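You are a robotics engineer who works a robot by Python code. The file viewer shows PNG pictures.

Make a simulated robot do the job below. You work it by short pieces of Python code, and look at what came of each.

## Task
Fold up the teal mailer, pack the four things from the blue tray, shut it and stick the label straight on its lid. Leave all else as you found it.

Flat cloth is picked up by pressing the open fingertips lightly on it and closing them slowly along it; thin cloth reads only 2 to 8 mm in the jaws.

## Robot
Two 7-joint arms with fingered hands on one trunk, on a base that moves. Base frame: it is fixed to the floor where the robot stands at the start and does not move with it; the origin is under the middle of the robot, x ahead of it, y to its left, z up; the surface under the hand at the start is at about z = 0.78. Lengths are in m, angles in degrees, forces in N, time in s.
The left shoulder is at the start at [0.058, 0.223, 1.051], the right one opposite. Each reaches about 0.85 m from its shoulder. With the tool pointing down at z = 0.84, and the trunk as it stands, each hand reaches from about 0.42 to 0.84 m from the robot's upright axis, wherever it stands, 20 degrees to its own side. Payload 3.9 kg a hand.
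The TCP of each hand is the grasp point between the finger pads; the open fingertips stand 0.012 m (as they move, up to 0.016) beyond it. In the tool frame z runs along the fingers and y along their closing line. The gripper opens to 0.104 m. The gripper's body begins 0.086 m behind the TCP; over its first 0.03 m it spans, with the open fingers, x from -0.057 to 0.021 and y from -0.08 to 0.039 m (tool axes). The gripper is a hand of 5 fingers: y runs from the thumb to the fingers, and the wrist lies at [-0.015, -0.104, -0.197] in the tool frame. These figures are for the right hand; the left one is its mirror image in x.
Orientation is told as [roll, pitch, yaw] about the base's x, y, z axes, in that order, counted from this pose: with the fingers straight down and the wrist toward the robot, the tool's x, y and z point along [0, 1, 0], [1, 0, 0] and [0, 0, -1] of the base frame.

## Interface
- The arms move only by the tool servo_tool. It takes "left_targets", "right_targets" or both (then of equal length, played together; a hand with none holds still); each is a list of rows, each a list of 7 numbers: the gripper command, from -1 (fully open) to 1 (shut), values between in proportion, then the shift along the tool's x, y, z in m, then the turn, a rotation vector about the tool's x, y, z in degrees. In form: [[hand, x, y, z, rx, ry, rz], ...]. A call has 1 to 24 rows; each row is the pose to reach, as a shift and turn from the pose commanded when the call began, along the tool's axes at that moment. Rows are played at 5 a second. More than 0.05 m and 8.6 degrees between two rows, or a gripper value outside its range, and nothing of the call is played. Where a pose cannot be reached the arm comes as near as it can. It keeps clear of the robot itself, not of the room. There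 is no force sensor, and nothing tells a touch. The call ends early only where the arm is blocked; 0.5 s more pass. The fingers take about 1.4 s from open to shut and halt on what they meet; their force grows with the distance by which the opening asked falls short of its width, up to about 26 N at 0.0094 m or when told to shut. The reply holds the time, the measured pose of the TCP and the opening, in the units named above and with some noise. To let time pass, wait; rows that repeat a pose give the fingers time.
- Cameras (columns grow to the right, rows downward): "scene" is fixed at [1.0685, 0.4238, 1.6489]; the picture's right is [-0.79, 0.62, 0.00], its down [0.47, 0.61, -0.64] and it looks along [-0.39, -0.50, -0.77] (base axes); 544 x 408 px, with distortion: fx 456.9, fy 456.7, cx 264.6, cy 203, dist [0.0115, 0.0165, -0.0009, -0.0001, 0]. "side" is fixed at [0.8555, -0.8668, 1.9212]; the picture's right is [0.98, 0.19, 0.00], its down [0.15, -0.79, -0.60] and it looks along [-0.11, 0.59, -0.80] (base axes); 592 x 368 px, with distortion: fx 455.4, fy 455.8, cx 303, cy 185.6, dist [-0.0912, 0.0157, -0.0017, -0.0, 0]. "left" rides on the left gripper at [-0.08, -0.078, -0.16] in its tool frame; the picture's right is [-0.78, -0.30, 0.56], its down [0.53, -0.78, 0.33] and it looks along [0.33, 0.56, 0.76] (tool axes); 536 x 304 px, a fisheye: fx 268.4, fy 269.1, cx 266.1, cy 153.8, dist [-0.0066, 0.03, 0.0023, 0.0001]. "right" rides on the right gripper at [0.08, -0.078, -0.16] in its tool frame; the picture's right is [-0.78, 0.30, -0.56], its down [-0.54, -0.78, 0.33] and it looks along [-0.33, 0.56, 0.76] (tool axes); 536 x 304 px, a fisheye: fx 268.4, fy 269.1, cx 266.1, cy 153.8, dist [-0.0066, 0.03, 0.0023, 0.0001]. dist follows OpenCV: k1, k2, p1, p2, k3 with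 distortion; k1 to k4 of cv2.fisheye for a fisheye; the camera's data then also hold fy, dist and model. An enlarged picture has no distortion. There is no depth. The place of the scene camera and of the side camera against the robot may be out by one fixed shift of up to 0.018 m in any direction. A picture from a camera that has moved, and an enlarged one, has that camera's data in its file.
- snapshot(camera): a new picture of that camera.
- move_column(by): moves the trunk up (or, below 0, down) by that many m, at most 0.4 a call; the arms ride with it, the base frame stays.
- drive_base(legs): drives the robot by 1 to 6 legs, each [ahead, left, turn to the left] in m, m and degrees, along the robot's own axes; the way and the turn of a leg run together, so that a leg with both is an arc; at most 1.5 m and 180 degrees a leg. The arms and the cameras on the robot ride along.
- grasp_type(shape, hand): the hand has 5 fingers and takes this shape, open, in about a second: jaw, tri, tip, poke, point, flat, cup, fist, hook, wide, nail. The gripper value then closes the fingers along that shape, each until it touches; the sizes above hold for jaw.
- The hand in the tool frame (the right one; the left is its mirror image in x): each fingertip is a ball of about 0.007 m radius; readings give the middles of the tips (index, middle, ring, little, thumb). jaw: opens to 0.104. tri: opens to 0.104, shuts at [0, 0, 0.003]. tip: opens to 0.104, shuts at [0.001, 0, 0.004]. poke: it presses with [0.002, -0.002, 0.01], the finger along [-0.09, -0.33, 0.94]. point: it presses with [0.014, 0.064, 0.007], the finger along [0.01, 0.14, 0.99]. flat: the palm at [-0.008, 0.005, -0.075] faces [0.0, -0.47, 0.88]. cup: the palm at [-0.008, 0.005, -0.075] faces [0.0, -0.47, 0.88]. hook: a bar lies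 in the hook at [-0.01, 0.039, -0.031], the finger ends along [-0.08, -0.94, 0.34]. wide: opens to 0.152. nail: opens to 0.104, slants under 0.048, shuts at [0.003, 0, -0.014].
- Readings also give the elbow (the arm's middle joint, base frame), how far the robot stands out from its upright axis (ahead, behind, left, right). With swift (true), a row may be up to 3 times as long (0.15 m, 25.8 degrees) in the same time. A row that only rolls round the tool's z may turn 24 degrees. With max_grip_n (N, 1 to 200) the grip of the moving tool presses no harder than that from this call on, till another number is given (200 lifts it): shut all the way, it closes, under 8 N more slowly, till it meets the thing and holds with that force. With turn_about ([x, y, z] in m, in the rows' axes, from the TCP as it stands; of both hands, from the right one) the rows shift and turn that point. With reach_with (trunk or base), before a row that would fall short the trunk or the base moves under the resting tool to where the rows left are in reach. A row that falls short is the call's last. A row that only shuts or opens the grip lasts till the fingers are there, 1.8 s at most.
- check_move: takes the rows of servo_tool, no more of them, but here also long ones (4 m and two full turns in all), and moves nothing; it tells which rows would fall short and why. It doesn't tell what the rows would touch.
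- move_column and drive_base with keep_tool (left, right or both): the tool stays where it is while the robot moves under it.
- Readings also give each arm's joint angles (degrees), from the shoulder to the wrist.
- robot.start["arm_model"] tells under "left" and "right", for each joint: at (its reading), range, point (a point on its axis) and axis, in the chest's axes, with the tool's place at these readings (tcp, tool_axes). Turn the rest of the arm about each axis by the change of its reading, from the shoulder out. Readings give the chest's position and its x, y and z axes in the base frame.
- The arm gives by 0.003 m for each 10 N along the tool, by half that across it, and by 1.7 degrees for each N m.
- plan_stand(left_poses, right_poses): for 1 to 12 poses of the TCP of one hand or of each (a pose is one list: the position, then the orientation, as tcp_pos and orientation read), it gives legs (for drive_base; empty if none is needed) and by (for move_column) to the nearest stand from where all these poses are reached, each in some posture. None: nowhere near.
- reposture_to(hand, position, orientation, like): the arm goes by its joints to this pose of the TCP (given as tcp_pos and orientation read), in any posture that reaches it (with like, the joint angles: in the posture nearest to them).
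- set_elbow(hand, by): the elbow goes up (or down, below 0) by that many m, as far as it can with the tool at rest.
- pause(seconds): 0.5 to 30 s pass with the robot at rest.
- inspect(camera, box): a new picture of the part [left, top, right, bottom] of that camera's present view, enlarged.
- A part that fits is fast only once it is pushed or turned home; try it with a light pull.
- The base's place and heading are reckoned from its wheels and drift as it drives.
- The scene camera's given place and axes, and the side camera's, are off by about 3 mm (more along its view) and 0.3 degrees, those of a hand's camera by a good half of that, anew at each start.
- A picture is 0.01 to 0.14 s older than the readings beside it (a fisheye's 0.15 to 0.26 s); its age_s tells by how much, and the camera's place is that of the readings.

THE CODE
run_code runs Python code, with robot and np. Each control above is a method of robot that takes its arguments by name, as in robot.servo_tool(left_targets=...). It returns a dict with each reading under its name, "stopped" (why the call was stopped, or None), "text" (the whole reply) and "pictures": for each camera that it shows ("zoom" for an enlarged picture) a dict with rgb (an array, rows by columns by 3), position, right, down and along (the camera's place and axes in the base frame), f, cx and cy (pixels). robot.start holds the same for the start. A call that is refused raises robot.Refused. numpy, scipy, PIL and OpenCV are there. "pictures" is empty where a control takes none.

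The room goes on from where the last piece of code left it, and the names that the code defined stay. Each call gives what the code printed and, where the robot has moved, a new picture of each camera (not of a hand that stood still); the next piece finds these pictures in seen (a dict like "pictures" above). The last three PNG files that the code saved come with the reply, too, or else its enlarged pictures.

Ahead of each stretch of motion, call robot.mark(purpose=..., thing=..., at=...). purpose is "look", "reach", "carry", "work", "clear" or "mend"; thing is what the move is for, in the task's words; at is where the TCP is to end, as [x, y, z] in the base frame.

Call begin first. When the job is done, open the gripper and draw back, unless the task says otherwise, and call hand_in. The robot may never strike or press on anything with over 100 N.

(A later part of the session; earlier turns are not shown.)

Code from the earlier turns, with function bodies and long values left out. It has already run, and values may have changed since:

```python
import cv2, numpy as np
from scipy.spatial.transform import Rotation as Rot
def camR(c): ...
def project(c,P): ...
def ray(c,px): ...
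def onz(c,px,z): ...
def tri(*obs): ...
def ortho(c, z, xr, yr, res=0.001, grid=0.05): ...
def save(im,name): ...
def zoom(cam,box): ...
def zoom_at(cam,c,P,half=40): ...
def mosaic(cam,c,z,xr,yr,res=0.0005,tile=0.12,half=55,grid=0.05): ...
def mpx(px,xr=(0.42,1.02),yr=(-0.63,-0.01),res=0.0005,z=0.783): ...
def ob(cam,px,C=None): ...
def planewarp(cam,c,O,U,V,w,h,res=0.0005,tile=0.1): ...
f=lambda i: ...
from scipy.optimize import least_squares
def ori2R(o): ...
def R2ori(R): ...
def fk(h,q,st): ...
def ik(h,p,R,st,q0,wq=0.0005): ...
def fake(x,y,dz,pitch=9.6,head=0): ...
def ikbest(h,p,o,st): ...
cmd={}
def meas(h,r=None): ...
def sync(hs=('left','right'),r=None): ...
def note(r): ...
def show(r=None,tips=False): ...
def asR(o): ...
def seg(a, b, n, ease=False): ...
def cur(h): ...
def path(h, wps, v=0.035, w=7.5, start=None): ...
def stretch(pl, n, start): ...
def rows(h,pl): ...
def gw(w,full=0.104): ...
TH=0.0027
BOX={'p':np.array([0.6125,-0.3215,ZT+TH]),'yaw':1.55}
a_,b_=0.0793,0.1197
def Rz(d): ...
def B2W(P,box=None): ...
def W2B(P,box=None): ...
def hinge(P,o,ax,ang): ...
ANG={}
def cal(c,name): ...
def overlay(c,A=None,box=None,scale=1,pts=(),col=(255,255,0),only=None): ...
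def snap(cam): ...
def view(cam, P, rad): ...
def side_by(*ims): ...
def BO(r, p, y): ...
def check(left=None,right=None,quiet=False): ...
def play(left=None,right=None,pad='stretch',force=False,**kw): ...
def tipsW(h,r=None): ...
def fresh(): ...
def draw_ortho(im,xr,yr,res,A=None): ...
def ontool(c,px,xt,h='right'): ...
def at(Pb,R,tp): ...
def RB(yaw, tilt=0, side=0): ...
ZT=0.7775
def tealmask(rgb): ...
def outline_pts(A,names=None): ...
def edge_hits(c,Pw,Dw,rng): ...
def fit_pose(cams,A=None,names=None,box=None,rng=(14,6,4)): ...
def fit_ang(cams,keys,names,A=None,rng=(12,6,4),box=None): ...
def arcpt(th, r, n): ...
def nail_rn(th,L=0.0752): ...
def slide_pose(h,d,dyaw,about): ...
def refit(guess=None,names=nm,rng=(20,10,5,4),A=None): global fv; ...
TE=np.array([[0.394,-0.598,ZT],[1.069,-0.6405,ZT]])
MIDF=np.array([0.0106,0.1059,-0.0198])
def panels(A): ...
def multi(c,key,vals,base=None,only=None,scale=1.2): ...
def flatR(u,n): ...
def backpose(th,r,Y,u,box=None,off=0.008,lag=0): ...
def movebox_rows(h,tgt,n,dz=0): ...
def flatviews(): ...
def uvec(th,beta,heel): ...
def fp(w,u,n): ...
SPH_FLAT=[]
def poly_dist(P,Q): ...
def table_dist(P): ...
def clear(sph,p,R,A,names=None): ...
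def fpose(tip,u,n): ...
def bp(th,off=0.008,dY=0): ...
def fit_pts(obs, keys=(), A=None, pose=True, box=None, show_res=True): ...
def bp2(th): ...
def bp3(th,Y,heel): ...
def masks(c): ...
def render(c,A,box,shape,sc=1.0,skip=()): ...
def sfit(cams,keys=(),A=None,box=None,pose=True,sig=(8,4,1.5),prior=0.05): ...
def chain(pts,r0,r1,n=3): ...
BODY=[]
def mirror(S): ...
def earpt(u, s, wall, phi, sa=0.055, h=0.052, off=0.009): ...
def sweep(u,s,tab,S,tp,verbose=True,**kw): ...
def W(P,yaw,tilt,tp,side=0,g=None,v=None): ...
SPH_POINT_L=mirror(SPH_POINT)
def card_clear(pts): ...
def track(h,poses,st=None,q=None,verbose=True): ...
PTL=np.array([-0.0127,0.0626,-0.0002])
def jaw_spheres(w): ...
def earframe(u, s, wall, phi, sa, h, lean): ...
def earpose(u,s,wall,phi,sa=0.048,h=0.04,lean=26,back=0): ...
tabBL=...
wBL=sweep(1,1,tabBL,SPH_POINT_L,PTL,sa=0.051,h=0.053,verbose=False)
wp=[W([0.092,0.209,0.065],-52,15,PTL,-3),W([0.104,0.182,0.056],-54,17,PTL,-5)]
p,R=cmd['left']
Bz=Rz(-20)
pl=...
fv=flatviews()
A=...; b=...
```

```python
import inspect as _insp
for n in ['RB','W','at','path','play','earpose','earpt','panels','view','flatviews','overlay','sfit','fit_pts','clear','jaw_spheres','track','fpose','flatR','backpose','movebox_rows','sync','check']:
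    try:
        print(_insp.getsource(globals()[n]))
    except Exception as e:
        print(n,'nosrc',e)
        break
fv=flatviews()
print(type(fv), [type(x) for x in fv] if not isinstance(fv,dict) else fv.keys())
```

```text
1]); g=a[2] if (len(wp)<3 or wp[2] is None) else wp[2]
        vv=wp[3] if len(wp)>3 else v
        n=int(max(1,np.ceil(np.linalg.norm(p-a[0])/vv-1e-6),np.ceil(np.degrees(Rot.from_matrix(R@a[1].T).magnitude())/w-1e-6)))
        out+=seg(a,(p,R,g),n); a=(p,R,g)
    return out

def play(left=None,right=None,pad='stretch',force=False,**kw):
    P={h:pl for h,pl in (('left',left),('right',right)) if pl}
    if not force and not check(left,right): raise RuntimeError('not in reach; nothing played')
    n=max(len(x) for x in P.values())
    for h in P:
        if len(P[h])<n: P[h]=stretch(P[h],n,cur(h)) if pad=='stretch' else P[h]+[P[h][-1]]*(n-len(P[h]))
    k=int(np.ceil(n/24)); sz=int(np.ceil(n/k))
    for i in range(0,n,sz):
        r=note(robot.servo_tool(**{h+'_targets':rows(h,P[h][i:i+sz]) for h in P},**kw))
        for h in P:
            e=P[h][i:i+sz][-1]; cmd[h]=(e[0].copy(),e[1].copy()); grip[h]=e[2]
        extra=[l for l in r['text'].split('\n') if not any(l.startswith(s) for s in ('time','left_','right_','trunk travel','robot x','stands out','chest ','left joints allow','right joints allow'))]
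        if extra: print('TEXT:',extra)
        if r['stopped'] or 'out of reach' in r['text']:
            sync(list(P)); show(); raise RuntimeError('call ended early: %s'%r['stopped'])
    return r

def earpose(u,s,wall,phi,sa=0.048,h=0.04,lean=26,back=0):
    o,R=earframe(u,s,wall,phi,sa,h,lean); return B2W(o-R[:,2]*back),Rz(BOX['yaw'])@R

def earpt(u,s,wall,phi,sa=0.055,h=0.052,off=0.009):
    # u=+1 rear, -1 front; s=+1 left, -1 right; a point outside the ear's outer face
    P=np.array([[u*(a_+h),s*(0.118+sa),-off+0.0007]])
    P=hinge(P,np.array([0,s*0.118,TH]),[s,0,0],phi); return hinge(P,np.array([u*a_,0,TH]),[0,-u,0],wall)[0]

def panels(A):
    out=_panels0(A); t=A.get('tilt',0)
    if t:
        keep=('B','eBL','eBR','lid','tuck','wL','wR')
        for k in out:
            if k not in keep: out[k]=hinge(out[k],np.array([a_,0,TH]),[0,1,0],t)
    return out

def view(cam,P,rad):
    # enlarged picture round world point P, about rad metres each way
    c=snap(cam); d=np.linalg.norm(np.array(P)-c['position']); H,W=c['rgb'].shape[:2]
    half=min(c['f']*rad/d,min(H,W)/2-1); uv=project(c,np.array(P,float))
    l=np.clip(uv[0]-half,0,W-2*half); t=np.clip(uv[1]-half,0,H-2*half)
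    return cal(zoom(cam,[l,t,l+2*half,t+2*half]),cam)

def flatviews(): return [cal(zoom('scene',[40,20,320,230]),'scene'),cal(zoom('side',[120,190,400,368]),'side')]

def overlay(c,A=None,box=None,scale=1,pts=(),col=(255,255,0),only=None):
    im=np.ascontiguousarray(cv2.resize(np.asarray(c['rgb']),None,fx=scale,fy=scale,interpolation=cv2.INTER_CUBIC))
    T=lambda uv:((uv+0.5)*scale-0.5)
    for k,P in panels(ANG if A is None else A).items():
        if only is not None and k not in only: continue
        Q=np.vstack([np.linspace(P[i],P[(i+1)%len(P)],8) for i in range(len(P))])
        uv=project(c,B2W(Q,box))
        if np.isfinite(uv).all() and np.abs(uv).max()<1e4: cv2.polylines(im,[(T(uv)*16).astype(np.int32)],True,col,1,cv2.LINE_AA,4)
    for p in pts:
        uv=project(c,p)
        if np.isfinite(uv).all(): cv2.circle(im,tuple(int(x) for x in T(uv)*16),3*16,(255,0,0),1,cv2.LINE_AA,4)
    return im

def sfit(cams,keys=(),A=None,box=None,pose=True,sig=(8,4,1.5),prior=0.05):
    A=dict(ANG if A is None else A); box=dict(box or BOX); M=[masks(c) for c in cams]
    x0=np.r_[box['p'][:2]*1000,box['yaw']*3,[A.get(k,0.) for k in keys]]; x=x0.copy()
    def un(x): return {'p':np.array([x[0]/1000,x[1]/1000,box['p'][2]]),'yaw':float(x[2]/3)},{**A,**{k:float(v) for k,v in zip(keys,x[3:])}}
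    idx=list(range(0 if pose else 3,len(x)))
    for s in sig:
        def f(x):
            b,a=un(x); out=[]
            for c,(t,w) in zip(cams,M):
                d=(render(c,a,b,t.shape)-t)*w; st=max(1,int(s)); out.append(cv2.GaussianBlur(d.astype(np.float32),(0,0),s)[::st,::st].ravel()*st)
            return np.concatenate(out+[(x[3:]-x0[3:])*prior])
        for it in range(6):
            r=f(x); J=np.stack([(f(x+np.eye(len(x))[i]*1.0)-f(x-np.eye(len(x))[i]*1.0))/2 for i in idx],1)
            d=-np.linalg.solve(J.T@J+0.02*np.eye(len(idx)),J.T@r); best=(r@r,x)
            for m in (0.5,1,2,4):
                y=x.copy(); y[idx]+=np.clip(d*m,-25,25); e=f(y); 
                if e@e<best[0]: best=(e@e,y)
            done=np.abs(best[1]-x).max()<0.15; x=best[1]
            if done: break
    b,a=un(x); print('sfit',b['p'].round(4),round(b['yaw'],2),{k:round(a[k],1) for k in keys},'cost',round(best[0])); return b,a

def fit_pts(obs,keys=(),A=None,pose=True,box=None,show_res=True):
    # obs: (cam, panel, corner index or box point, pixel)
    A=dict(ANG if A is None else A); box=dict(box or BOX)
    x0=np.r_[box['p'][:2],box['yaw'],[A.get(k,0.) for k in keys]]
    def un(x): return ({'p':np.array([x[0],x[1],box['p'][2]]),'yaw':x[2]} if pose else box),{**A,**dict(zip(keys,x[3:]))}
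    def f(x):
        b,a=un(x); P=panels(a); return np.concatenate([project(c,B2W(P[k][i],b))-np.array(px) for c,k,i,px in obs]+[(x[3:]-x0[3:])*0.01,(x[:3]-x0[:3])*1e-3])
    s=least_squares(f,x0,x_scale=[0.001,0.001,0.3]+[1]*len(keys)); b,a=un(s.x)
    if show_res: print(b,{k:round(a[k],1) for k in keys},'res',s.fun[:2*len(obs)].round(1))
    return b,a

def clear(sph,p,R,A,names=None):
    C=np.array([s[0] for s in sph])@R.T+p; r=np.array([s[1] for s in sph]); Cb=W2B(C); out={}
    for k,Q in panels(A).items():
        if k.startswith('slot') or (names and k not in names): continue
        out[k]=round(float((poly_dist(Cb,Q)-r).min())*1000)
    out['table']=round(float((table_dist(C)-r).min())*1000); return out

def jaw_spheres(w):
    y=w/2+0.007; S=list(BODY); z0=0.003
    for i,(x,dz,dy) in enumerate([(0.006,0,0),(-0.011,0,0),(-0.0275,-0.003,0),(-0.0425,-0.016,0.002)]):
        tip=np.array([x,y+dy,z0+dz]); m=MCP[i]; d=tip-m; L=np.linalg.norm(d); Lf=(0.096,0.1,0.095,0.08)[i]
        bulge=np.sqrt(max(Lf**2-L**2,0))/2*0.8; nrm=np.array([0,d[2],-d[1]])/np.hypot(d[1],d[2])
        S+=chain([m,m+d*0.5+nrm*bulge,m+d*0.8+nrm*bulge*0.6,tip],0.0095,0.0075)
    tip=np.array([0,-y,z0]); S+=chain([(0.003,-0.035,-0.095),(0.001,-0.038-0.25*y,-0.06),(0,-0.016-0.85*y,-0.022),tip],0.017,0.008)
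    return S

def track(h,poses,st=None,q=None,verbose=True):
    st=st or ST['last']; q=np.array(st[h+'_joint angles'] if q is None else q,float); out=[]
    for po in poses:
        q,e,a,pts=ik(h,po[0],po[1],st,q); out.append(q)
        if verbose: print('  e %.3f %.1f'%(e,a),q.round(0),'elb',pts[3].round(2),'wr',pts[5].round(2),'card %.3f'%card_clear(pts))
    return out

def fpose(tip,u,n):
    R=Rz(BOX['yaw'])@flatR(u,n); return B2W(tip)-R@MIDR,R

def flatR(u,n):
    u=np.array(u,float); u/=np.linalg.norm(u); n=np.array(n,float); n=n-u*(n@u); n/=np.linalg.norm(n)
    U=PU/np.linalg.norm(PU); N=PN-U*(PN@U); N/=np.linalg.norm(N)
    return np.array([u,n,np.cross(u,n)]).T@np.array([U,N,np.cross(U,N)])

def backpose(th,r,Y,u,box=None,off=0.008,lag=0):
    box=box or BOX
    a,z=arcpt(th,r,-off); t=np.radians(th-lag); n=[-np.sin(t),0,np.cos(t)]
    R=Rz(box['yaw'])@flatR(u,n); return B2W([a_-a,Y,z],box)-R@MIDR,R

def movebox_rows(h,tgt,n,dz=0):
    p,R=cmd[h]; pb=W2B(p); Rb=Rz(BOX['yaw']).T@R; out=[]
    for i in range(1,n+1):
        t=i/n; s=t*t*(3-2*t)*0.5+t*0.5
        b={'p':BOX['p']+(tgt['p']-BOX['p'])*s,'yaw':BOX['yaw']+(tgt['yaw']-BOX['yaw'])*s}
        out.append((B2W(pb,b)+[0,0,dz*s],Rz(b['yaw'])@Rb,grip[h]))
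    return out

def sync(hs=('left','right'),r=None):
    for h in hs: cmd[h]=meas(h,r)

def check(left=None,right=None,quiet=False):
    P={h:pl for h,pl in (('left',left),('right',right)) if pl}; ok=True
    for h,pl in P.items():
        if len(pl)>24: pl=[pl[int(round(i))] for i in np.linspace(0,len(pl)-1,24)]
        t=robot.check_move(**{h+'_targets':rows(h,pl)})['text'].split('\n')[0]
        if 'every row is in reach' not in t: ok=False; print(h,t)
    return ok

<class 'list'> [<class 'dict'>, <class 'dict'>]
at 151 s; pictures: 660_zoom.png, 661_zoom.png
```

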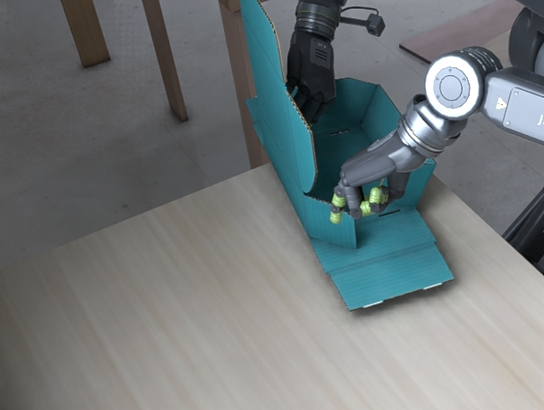

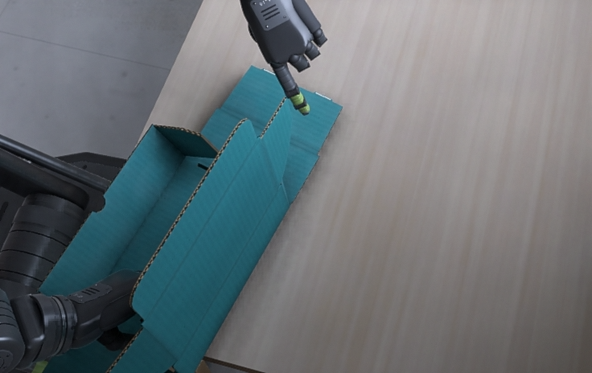

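```python
a=snap('scene'); b=snap('side'); l=snap('left'); r=snap('right')
save(side_by(a['rgb'],b['rgb']),'v1.png'); save(side_by(l['rgb'],r['rgb']),'v2.png')
```

```text
at 151 s; pictures: v1.png, v2.png
```

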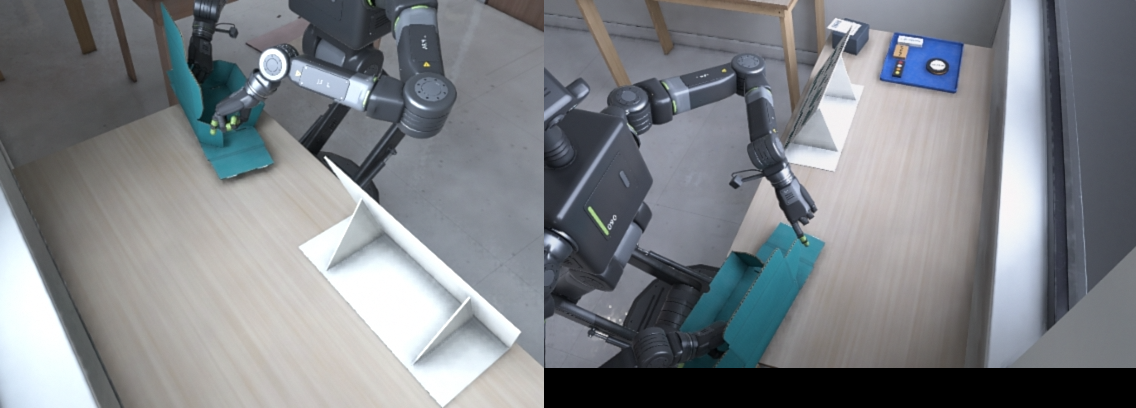

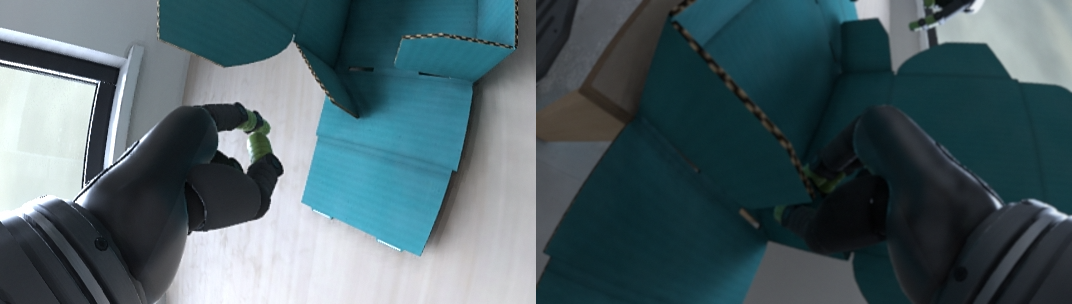

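```python
print(SPH_FLAT[len(BODY):])
def Rbox(box):
    return Rz(box['yaw'])@Rot.from_euler('xy',[box.get('roll',0),box.get('pitch',0)],degrees=True).as_matrix()
def B2W(P,box=None):
    box=box or BOX; return np.asarray(P,float)@Rbox(box).T+np.array([box['p'][0],box['p'][1],ZT+box.get('dz',0)])
def W2B(P,box=None):
    box=box or BOX; return (np.asarray(P,float)-np.array([box['p'][0],box['p'][1],ZT+box.get('dz',0)]))@Rbox(box)
c1=cal(zoom('scene',[150,40,300,190]),'scene'); c2=cal(zoom('side',[120,200,290,368]),'side'); c3=snap('left'); c4=snap('right')
save(overlay(c1,scale=2),'o1.png'); save(overlay(c2,scale=2),'o2.png'); save(np.vstack([overlay(c3,scale=2),overlay(c4,scale=2)]),'o3.png')
print(c1['rgb'].shape,c2['rgb'].shape)
```

```text
[(array([-0.0313,  0.0678, -0.0427]), 0.009), (array([-0.0318,  0.081 , -0.0316]), 0.009), (array([-0.0322,  0.0942, -0.0204]), 0.009), (array([-0.046 ,  0.0283, -0.0762]), 0.009), (array([-0.0475,  0.0368, -0.0669]), 0.009), (array([-0.049 ,  0.0453, -0.0577]), 0.009), (array([-0.0504,  0.0539, -0.0484]), 0.009), (array([-0.0519,  0.0624, -0.0392]), 0.009), (array([-0.0534,  0.0709, -0.0299]), 0.009), (array([ 0.007 , -0.0289, -0.0964]), np.float64(0.017)), (array([ 0.0152, -0.0128, -0.0862]), np.float64(0.0154)), (array([ 0.0233,  0.0034, -0.076 ]), np.float64(0.013800000000000002)), (array([ 0.0315,  0.0195, -0.0658]), np.float64(0.0122)), (array([ 0.0396,  0.0357, -0.0555]), np.float64(0.010600000000000002)), (array([ 0.0478,  0.0518, -0.0453]), np.float64(0.009000000000000001)), (array([-0.038 ,  0.0169, -0.0868]), 0.019), (array([-0.016 ,  0.0169, -0.0868]), 0.019), (array([ 0.004 ,  0.0169, -0.0868]), 0.019), (array([-0.038 , -0.0086, -0.1026]), 0.019), (array([-0.016 , -0.0086, -0.1026]), 0.019), (array([ 0.004 , -0.0086,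 -0.1026]), 0.019), (array([-0.038 , -0.0332, -0.1203]), 0.019), (array([-0.016 , -0.0332, -0.1203]), 0.019), (array([ 0.004 , -0.0332, -0.1203]), 0.019), (array([-0.015 , -0.0509, -0.1297]), 0.034), (array([-0.015 , -0.0684, -0.1519]), 0.03796), (array([-0.015 , -0.0859, -0.1741]), 0.04192), (array([-0.015, -0.104, -0.197]), 0.046), (array([ 0.085, -0.085, -0.17 ]), 0.025)]
(410, 544, 3) (373, 592, 3)
at 151 s; pictures: o1.png, o2.png, o3.png
```

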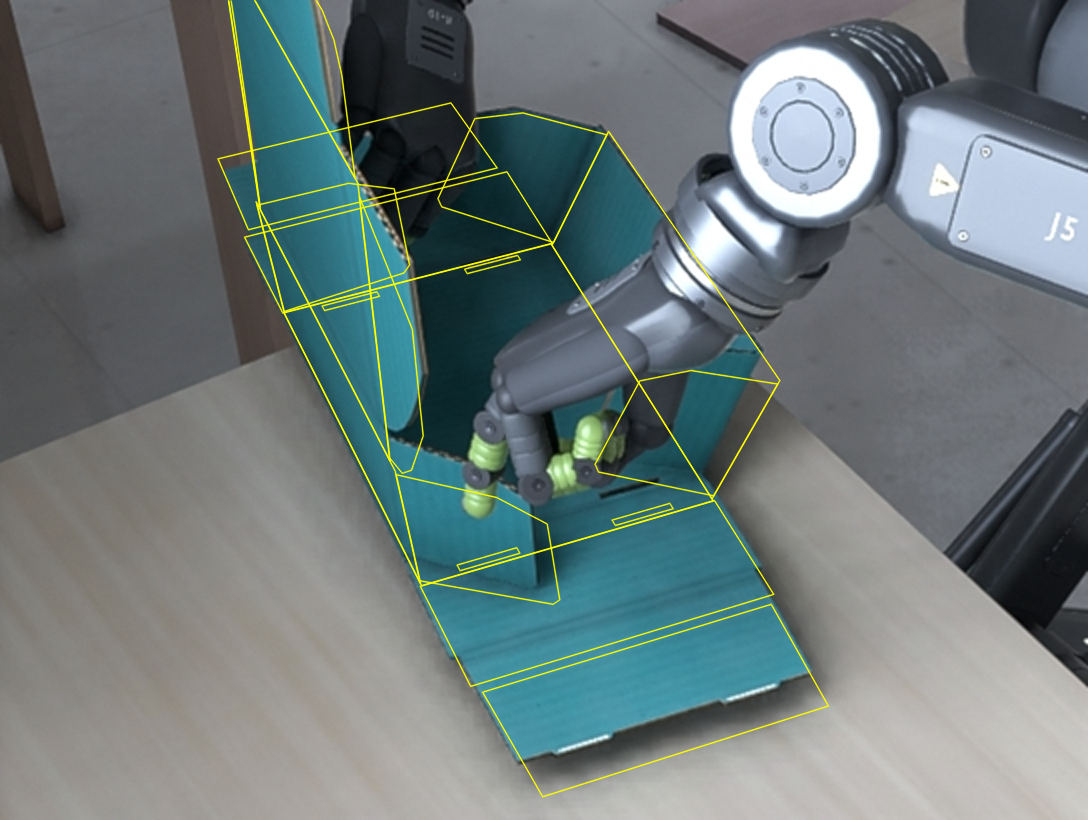

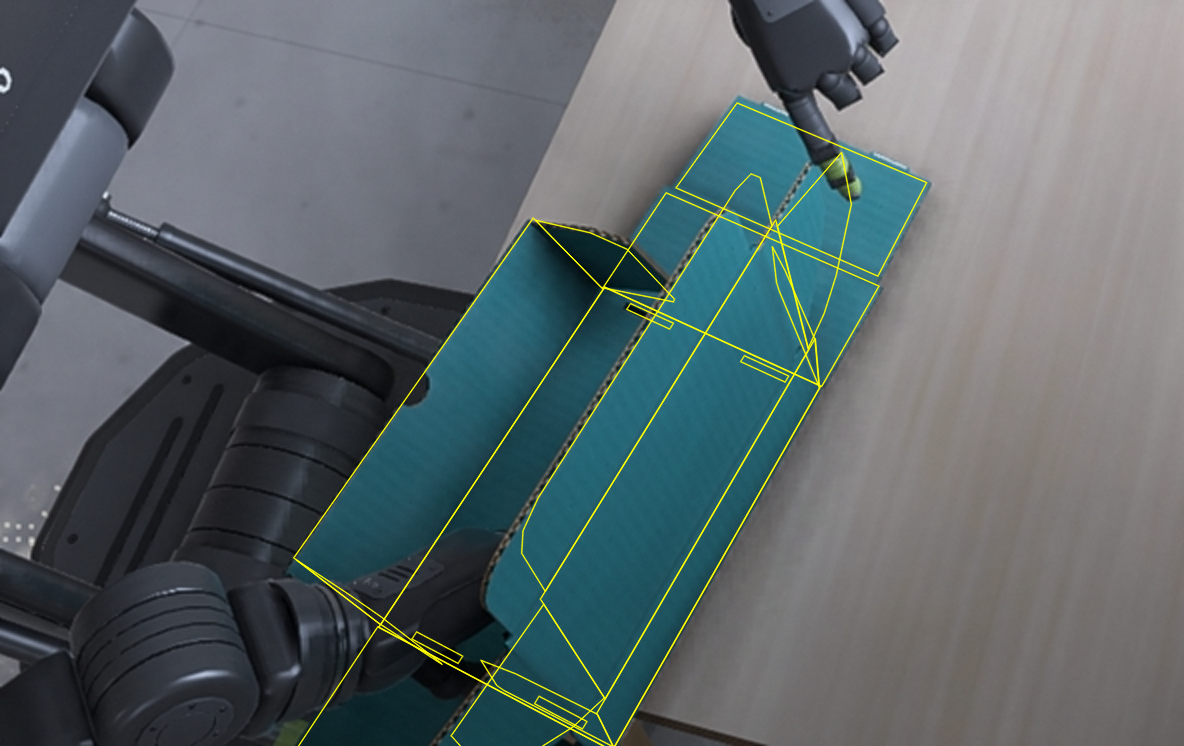

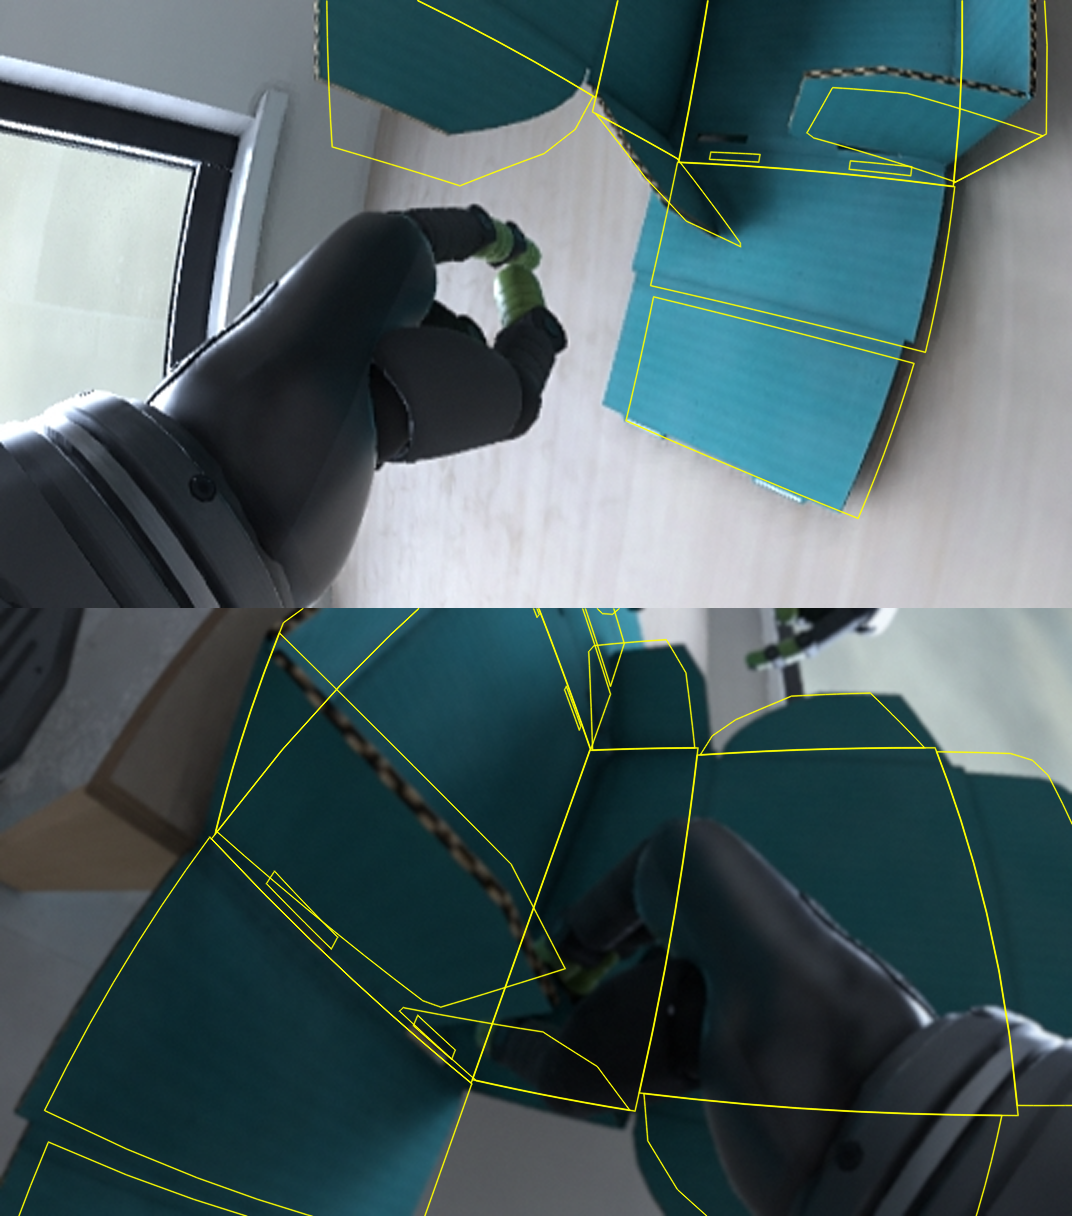

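```python
def fit6(obs,keys=(),A=None,box=None,free=('x','y','yaw','roll','pitch','dz'),show_res=True):
    A=dict(ANG if A is None else A); box=dict(box or BOX)
    d0={'x':box['p'][0]*1000,'y':box['p'][1]*1000,'yaw':box['yaw'],'roll':box.get('roll',0),'pitch':box.get('pitch',0),'dz':box.get('dz',0)*1000}
    x0=np.array([d0[k] for k in free]+[A.get(k,0.) for k in keys],float)
    def un(x):
        d={**d0,**dict(zip(free,x))}
        return {'p':np.array([d['x']/1000,d['y']/1000,box['p'][2]]),'yaw':float(d['yaw']),'roll':float(d['roll']),'pitch':float(d['pitch']),'dz':float(d['dz']/1000)},{**A,**{k:float(v) for k,v in zip(keys,x[len(free):])}}
    def f(x):
        b,a=un(x); P=panels(a); out=[]
        for c,k,i,px in obs:
            Q=B2W(P[k][i] if k else i,b); d=np.linalg.norm(Q-c['position'])
            out.append((project(c,Q)-np.array(px))*d/c['f']*1000)
        return np.concatenate(out+[(x-x0)*0.01])
    s=least_squares(f,x0,loss='soft_l1',f_scale=2.0); b,a=un(s.x)
    if show_res: print({k:np.round(v,4) for k,v in b.items()},{k:round(a[k],1) for k in keys},'\n res mm',s.fun[:2*len(obs)].reshape(-1,2).round(1).tolist())
    return b,a
h2=lambda u,v,s=2:((u+0.5)/s-0.5,(v+0.5)/s-0.5)
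obs=[(c1,'iL',1,h2(811,674)),(c1,'iL',2,h2(520,762)),(c1,'oL',2,h2(451,657)),(c1,'F',1,h2(607,133)),(c1,'B',2,h2(393,437)),(c1,'eBL',1,h2(536,587)),
(c2,'iL',1,h2(739,96)),(c2,'iL',2,h2(931,184)),(c2,'oL',2,h2(884,275)),(c2,'F',2,h2(533,219)),(c2,'F',1,h2(294,558)),
(c3,'iL',1,h2(843,511)),(c3,'iL',2,h2(604,403)),(c3,'oL',2,h2(632,270)),(c3,'oL',1,h2(912,343)),(c3,'F',2,h2(1032,96)),(c3,'eFL',3,h2(806,74)),(c3,'wL',4,h2(316,77)),(c3,'wL',3,h2(452,133)),
(c4,'oR',1,h2(17,502)),(c4,'F',1,h2(272,29)),(c4,'B',1,h2(632,512))]
b6,a6=fit6(obs,keys=('F','B','eBL','eFL','lid'))
BOX.update(b6); ANG.update(a6)
b7,a7=sfit(flatviews(),('wR','lid','tuck','wL'),pose=False) if False else (None,None)
save(overlay(c1,scale=2),'o1.png'); save(overlay(c2,scale=2),'o2.png'); save(np.vstack([overlay(c3,scale=2),overlay(c4,scale=2)]),'o3.png')
print('tips',W2B(tipsW('right')).round(4))
P=panels(ANG)['base']; print(B2W(P).round(4), table_dist(B2W(P)*[1,1,0]+[0,0,ZT-0.01]))
```

```text
{'p': array([ 0.5283, -0.5044,  0.7802]), 'yaw': np.float64(-15.8535), 'roll': np.float64(2.679), 'pitch': np.float64(-0.7106), 'dz': np.float64(0.006)} {'F': 62.7, 'B': 91.5, 'eBL': 48.0, 'eFL': 85.8, 'lid': 4.6} 
 res mm [[0.5, 2.3], [-0.2, -0.1], [0.6, -0.6], [-1.5, -4.7], [0.1, -0.8], [0.8, 0.5], [0.7, -0.0], [-0.9, -3.0], [-3.3, 7.3], [-0.6, -0.2], [-4.0, 4.3], [-2.7, 1.4], [-3.1, 1.7], [-1.1, -1.6], [0.2, -1.3], [-0.5, 2.1], [0.1, 0.0], [1.4, 3.3], [-0.9, 4.1], [0.4, -1.0], [-0.7, 0.2], [-1.6, 3.2]]
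tips [[ 0.0328 -0.0937  0.0322]
 [ 0.0444 -0.0973  0.0445]
 [ 0.056  -0.0974  0.0563]
 [ 0.0636 -0.0949  0.0736]
 [ 0.0335 -0.1068  0.0344]]
[[ 0.4193 -0.5979  0.7796]
 [ 0.5719 -0.6413  0.7816]
 [ 0.6371 -0.4112  0.7928]
 [ 0.4845 -0.3679  0.7908]] [-0.0017  0.032  -0.01   -0.01  ]
at 151 s; pictures: o1.png, o2.png, o3.png
```

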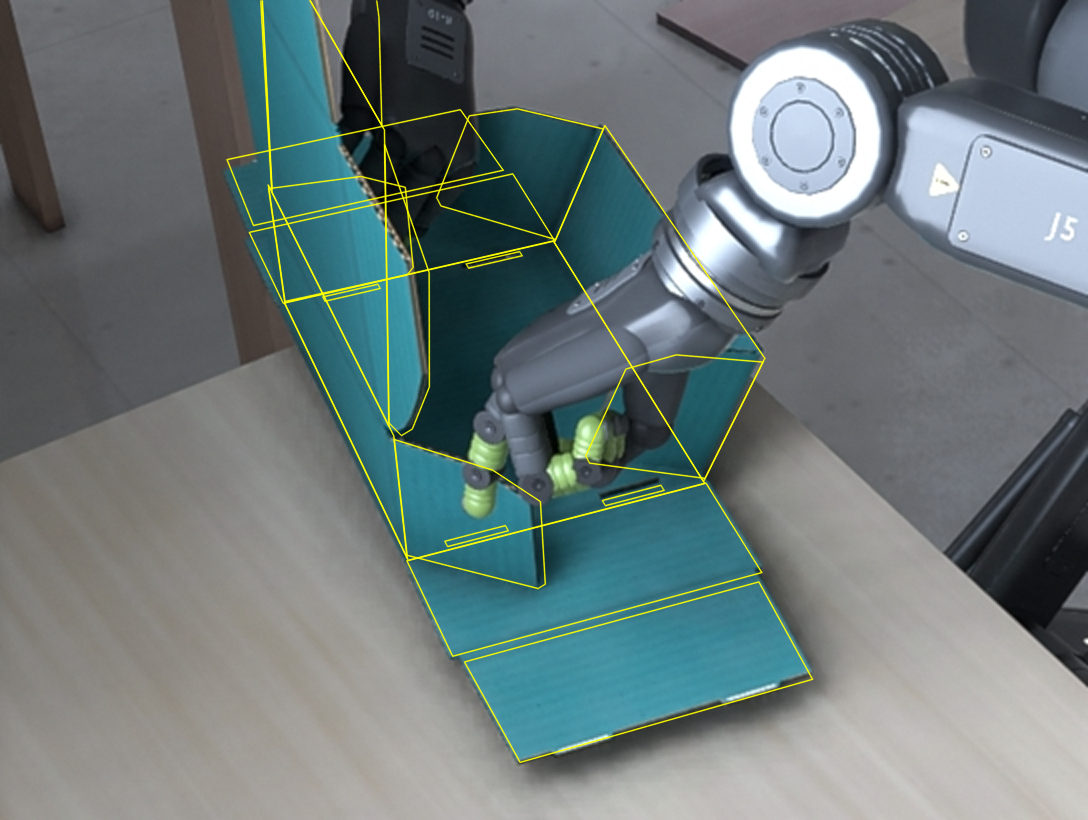

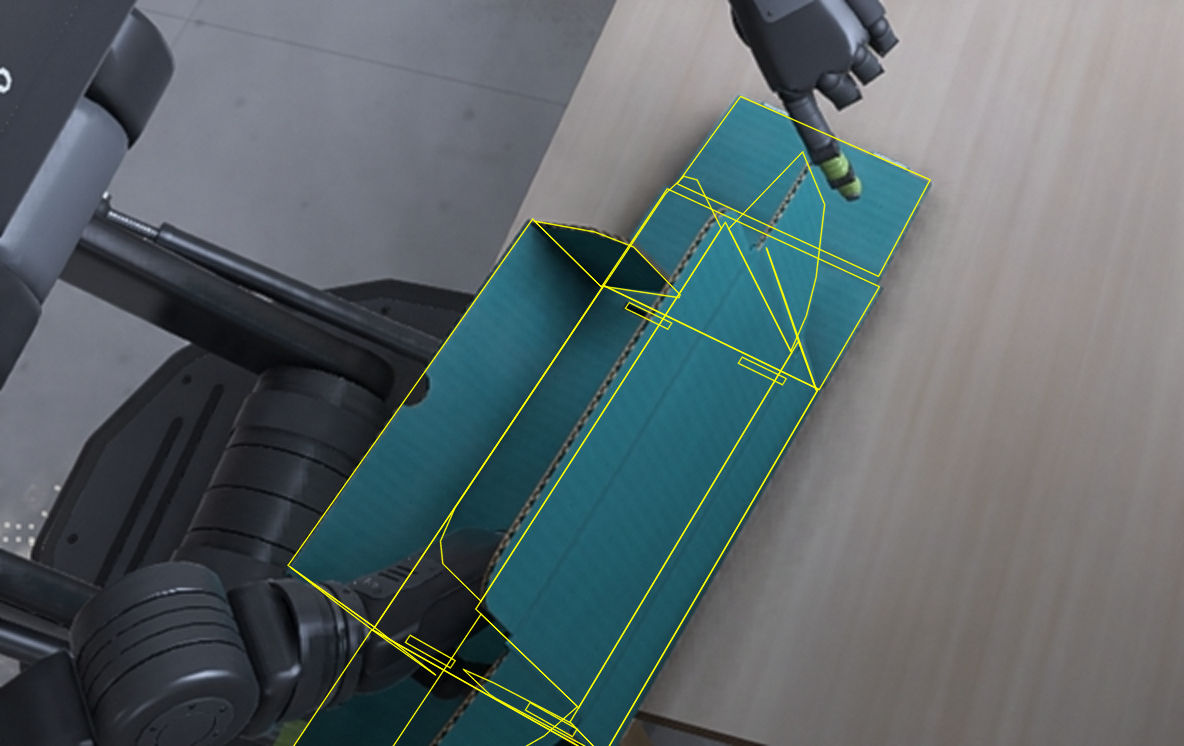

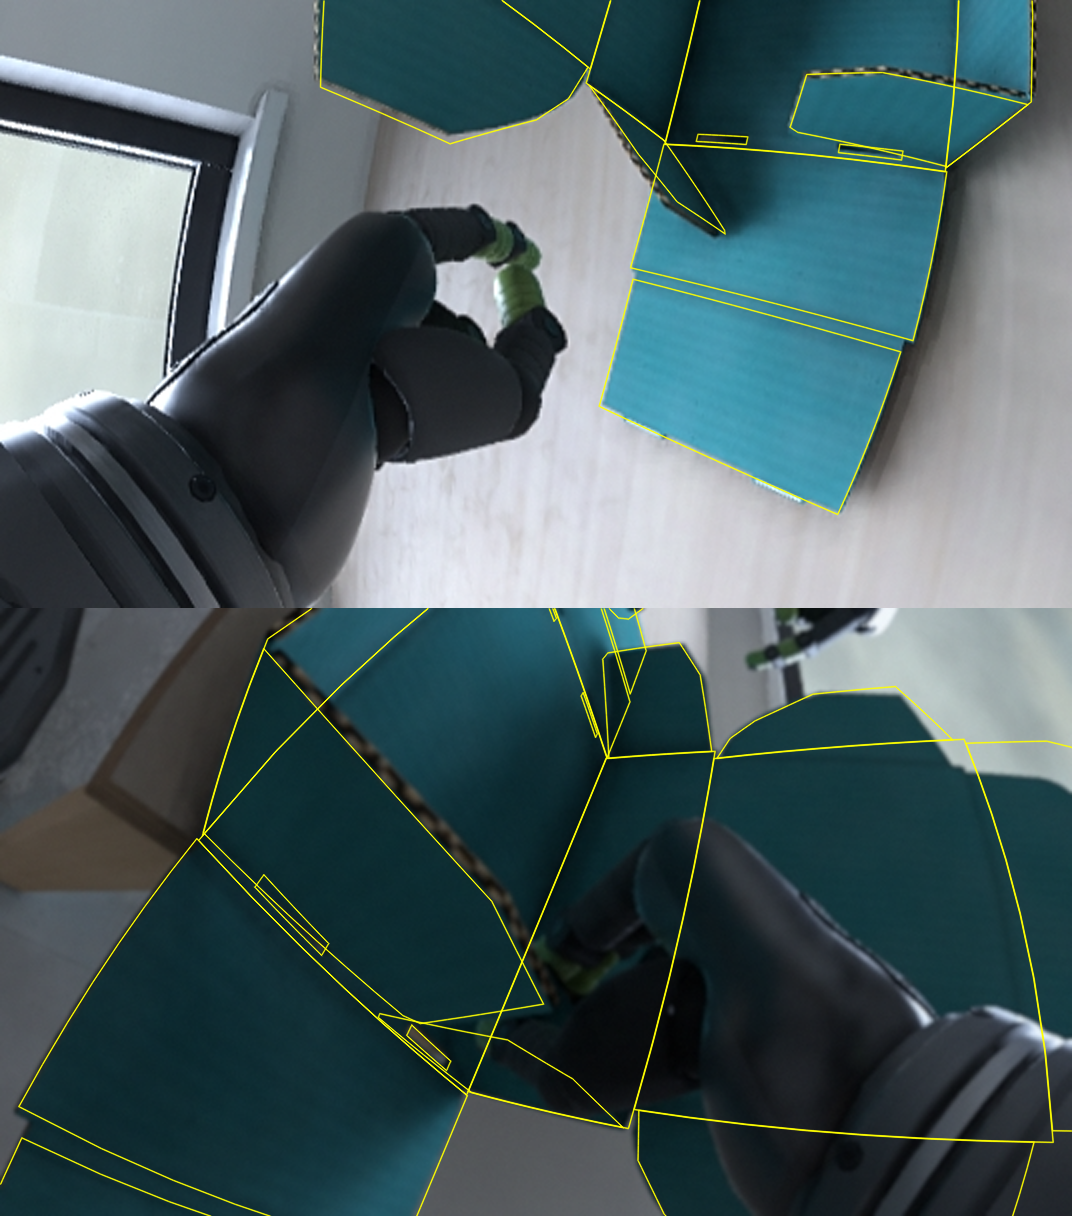

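```python
def T_wall(box,wall):
    # rigid frame of the back wall
    Rw=Rot.from_rotvec(np.array([0,-1,0])*np.radians(wall)).as_matrix(); return B2W([a_,0,TH],box),Rbox(box)@Rw
def carry_pose(pose,T0,T1):
    p,R=pose; D=T1[1]@T0[1].T; return T1[0]+D@(p-T0[0]),D@R
LEVEL={'p':BOX['p'].copy(),'yaw':BOX['yaw']}
pm=meas('right')
pR,RR=carry_pose(pm,T_wall(BOX,ANG['B']),T_wall(LEVEL,84)); pR=pR+[0,0,0.001]
print('right',pm[0],'->',pR,R2ori(RR))
TILTED=dict(BOX); BOX.clear(); BOX.update(LEVEL)
A={**ANG,'B':84,'lid':2}
# left index pushes the rear-left ear straight along -Y
PL=[]
for Y,X,yaw,tilt,phi in [(0.185,0.04,-35,18,50),(0.15,0.038,-30,20,60),(0.12,0.038,-25,22,100),(0.09,0.04,-20,24,135),(0.062,0.043,-15,26,150)]:
    R=RB(yaw,tilt); p=at([X,Y,0.052],R,PTL); PL.append((p,R))
    print(Y,{k:v for k,v in clear(SPH_POINT_L,p,R,{**A,'eBL':phi}).items() if v<20})
qs=track('left',PL)
def lflat(X,Y,Z,yaw=-90,pitch=0,roll=0):
    u=np.array([np.cos(np.radians(yaw))*np.cos(np.radians(pitch)),np.sin(np.radians(yaw))*np.cos(np.radians(pitch)),-np.sin(np.radians(pitch))])
    n=Rot.from_rotvec(u*np.radians(roll)).apply([0,0,-1.]); R=Rz(BOX['yaw'])@flatR(u,n); return B2W([X,Y,Z])-R@MIDF,R
for yaw in (-90,-75,-60):
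    print('flat',yaw); po=lflat(-0.01,0.065,0.08,yaw,3); track('left',[po],q=qs[-1]); print(R2ori(po[1]))
print('roll right')
JT=np.array([-0.011,0.059,0.004])
RP=[]
for Y,Z,yaw,tilt in [(-0.30,0.03,85,45),(-0.25,-0.016,85,45),(-0.235,0.07,88,45),(-0.18,0.125,90,45),(-0.11,0.14,90,45),(-0.06,0.10,90,35),(-0.07,0.045,90,10)]:
    R=RB(yaw,tilt); RP.append((at([0,Y,Z],R,JT),R))
track('right',RP);
```

```text
right [ 0.5352 -0.6085  0.8186] -> [ 0.541  -0.6084  0.8231] [-26.1261   2.8757  73.6716]
0.185 {'eBL': 14}
0.15 {'eBL': -5}
0.12 {'eFL': 7, 'eBL': -1}
0.09 {'eFL': -14, 'eBL': 0}
0.062 {'F': 18, 'eFL': -7, 'eBL': -3}
  e 0.000 0.0 [ 54.  59. -78. 115.  50. -25.  15.] elb [0.33 0.09 1.03] wr [ 0.5  -0.15  0.97] card 0.093
  e 0.000 0.0 [ 41.  53. -67. 120.  29. -34.  31.] elb [0.32 0.07 0.99] wr [ 0.47 -0.19  0.96] card 0.119
  e 0.000 0.0 [ 33.  46. -63. 123.  14. -42.  39.] elb [0.31 0.04 0.94] wr [ 0.44 -0.23  0.95] card 0.134
  e 0.000 0.0 [ 28.  38. -61. 124.   1. -50.  44.] elb [0.3  0.01 0.91] wr [ 0.42 -0.27  0.94] card 0.144
  e 0.000 0.0 [ 23.  30. -62. 124. -10. -56.  48.] elb [ 0.29 -0.04  0.87] wr [ 0.4  -0.31  0.93] card 0.151
flat -90
  e 0.000 0.0 [ 38.  31. -43.  86. 104. -76. -77.] elb [ 0.35 -0.03  0.92] wr [ 0.61 -0.18  0.93] card 0.079
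[   0.      -25.0253 -105.8535]
flat -75
  e 0.000 0.0 [ 25.  35. -35. 102.  94. -64. -63.] elb [ 0.3 -0.   0.9] wr [ 0.54 -0.17  0.93] card 0.096
[  0.     -25.0253 -90.8535]
flat -60
  e 0.000 0.0 [ 18.  42. -40. 116.  80. -45. -44.] elb [0.26 0.03 0.91] wr [ 0.48 -0.18  0.93] card 0.123
[  0.     -25.0253 -75.8535]
roll right
  e 0.000 0.0 [  -6.   35.   36.   67.  113. -110. -101.] elb [ 0.15 -0.83  0.89] wr [ 0.36 -1.04  0.83] card 0.721
  e 0.000 0.0 [  -5.   29.   31.   67.  108. -105. -105.] elb [ 0.15 -0.8   0.87] wr [ 0.37 -0.99  0.79] card 0.721
  e 0.000 0.0 [  -8.   31.   34.   84.  114. -105.  -89.] elb [ 0.14 -0.81  0.88] wr [ 0.39 -0.98  0.87] card 0.721
  e 0.000 0.0 [ -6.  30.  32.  99. 115. -99. -77.] elb [ 0.14 -0.8   0.87] wr [ 0.41 -0.93  0.93] card 0.721
  e 0.000 0.0 [ -4.  25.  26. 108. 110. -92. -70.] elb [ 0.15 -0.78  0.86] wr [ 0.43 -0.86  0.94] card 0.721
  e 0.000 0.0 [ -3.  24.  17. 113.  97. -87. -66.] elb [ 0.16 -0.77  0.85] wr [ 0.45 -0.8   0.95] card 0.721
  e 0.000 0.0 [  1.  31.   7. 120.  77. -91. -53.] elb [ 0.18 -0.8   0.87] wr [ 0.46 -0.76  0.99] card 0.721
at 151 s; pictures: none, as the robot has not moved
```

```python
best=[]
S_notip=[s for s in SPH_POINT_L if np.linalg.norm(s[0]-PTL)>0.02]
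for yaw in (-60,-45,-30,-15,0,15):
    for tilt in (-15,-5,5,15):
        for side in (-15,0,15):
            R=RB(yaw,tilt,side); m=1e9; worst=None
            for Y,X,phi in [(0.165,0.04,50),(0.12,0.038,100),(0.09,0.04,135),(0.062,0.043,150)]:
                p=at([X,Y,0.054],R,PTL); c=clear(S_notip,p,R,{**A,'eBL':phi},names=('wL','lid','eFL','F','B','eBL','tuck'))
                k=min(c,key=c.get)
                if c[k]<m: m=c[k]; worst=(k,Y)
            best.append((m,yaw,tilt,side,worst))
best.sort(reverse=True); print(*best[:12],sep='\n')
```

```text
(9, -60, 15, 0, ('eBL', 0.165))
(8, -45, 15, -15, ('eFL', 0.062))
(8, -60, 5, 0, ('eBL', 0.165))
(7, -15, -5, -15, ('eBL', 0.062))
(6, 15, -15, -15, ('eFL', 0.09))
(6, -45, 5, 0, ('eFL', 0.062))
(6, -45, 5, -15, ('eBL', 0.062))
(6, -60, 15, 15, ('eFL', 0.062))
(5, 15, -5, 0, ('eFL', 0.12))
(5, 15, -15, 0, ('eBL', 0.09))
(5, 0, -5, 0, ('eFL', 0.12))
(5, 0, -15, -15, ('eBL', 0.062))
at 151 s; pictures: none, as the robot has not moved
```

```python
RLe=RB(-60,15)
pL0=at([0.036,0.195,0.054],RLe,PTL)
print('left tip now',W2B(cmd['left'][0]+cmd['left'][1]@PTL))
Lp=path('left',[(at([0.025,0.205,0.085],RLe,PTL),RLe,None),(pL0,RLe,None)],v=0.025,w=6)
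for p,R,g in Lp: print({k:v for k,v in clear(SPH_POINT_L,p,R,A).items() if v<20})
Rp=path('right',[(pR,RR,1.0)],v=0.003,w=2)
print(len(Lp),len(Rp))
robot.mark(purpose='reach',thing='rear left ear of the teal mailer',at=pL0.tolist())
r=play(Lp,Rp); show()
ANG.update(A)
fv=flatviews(); b,a=sfit(fv,('F','B','lid','tuck','wR','eBL'))
BOX.update(b); ANG.update(a)
save(side_by(overlay(fv[0]),overlay(fv[1])),'o1.png'); save(side_by(overlay(snap('left')),overlay(snap('right'))),'o2.png')
```

```text
left tip now [0.0598 0.2078 0.1148]
{}
{}
{}
{}
{}
{}
{}
{'eBL': 16}
8 5
t 153.6 stopped None base [0.1521, -0.4076, -0.6] chest [0.1369, -0.4064, 1.1505]
  left [ 0.6138 -0.2663  0.8167] [0.0, -15.1, -76.0] w 0.0 d(mm) [ 0.1 -1.3  1.6] da 0.2 q [ 59  54 -73  96 111 -42 -56] elb [0.35 0.07 1.04]
  right [ 0.5405 -0.6076  0.8241] [-26.3, 2.8, 73.6] w 0.0 d(mm) [-0.5  0.8  1. ] da 0.2 q [ 13  51 -24 130  49 -64 -37] elb [ 0.23 -0.88  0.94]
sfit [ 0.5294 -0.5059  0.7802] -15.59 {'F': 60.8, 'B': 86.8, 'lid': -3.8, 'tuck': 1.8, 'wR': 12.4, 'eBL': 48.0} cost 1109
at 154 s; pictures: scene, right, left, side, o1.png, o2.png
```

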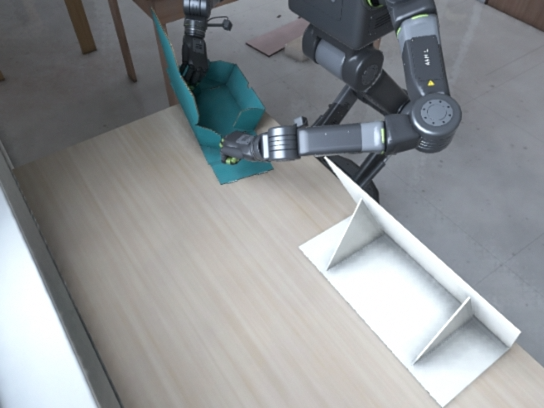

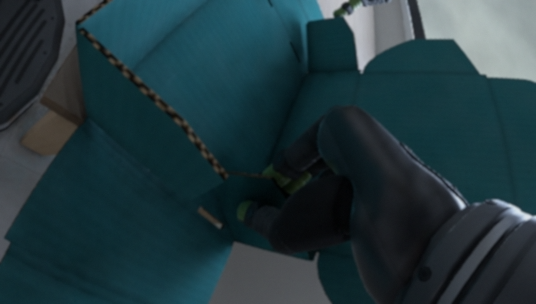

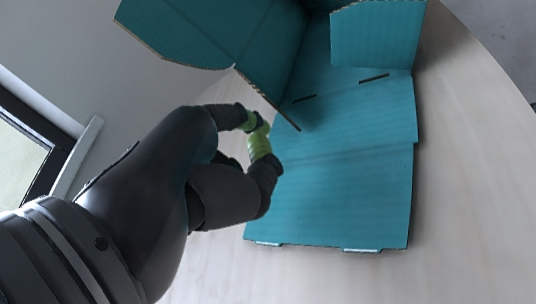

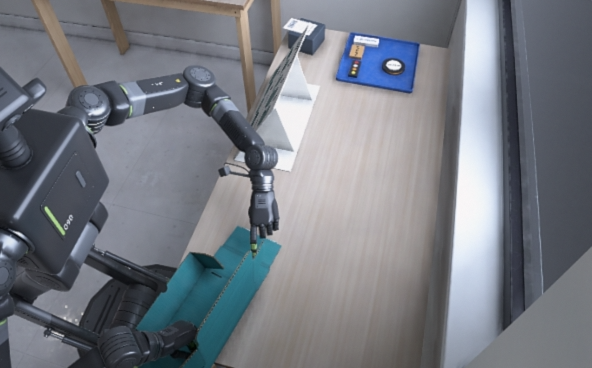

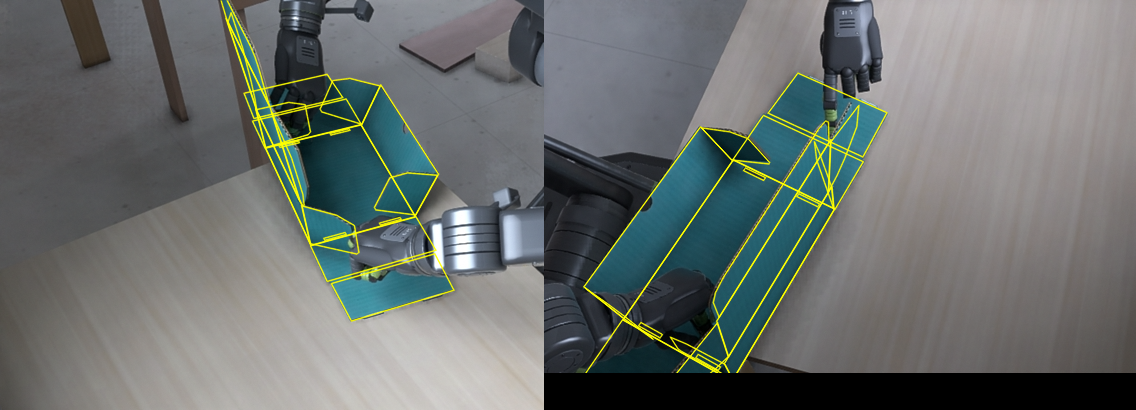

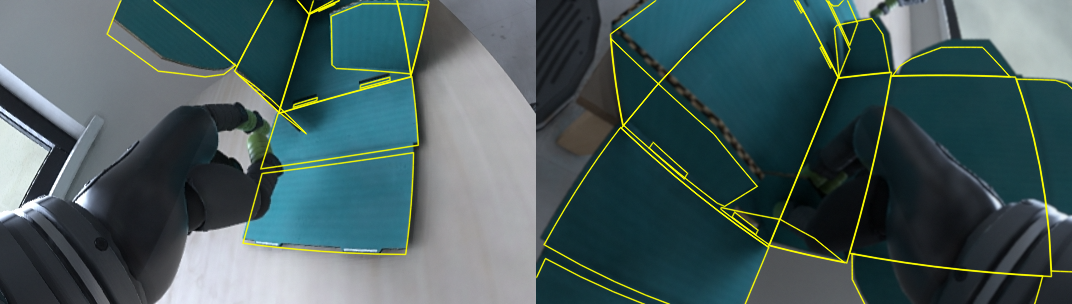

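```python
RLe=RB(-60,15)
p1=at([0.036,0.108,0.054],RLe,PTL)
robot.mark(purpose='work',thing='rear left ear of the teal mailer',at=p1.tolist())
r=play(path('left',[(p1,RLe,None)],v=0.013)); show()
ANG['eBL']=112
fv=flatviews(); b,a=sfit(fv,('F','B','lid'))
BOX.update(b); ANG.update(a)
save(side_by(overlay(fv[0]),overlay(fv[1])),'o1.png'); save(side_by(overlay(snap('left')),overlay(snap('right'))),'o2.png')
```

```text
t 155.5 stopped None base [0.1521, -0.4076, -0.6] chest [0.1381, -0.4076, 1.1517]
  left [ 0.589  -0.3504  0.8189] [0.1, -15.0, -75.5] w 0.0 d(mm) [-1.4 -0.5  3.8] da 0.2 q [ 64  47 -81 103  94 -34 -34] elb [0.39 0.04 1.03]
  right [ 0.5406 -0.6079  0.8237] [-26.3, 2.8, 73.6] w 0.0 d(mm) [-0.4  0.5  0.6] da 0.2 q [ 13  51 -24 130  49 -64 -37] elb [ 0.23 -0.88  0.94]
sfit [ 0.5291 -0.5063  0.7802] -15.36 {'F': 60.8, 'B': 88.1, 'lid': -5.4} cost 1237
at 156 s; pictures: scene, left, side, o1.png, o2.png
```

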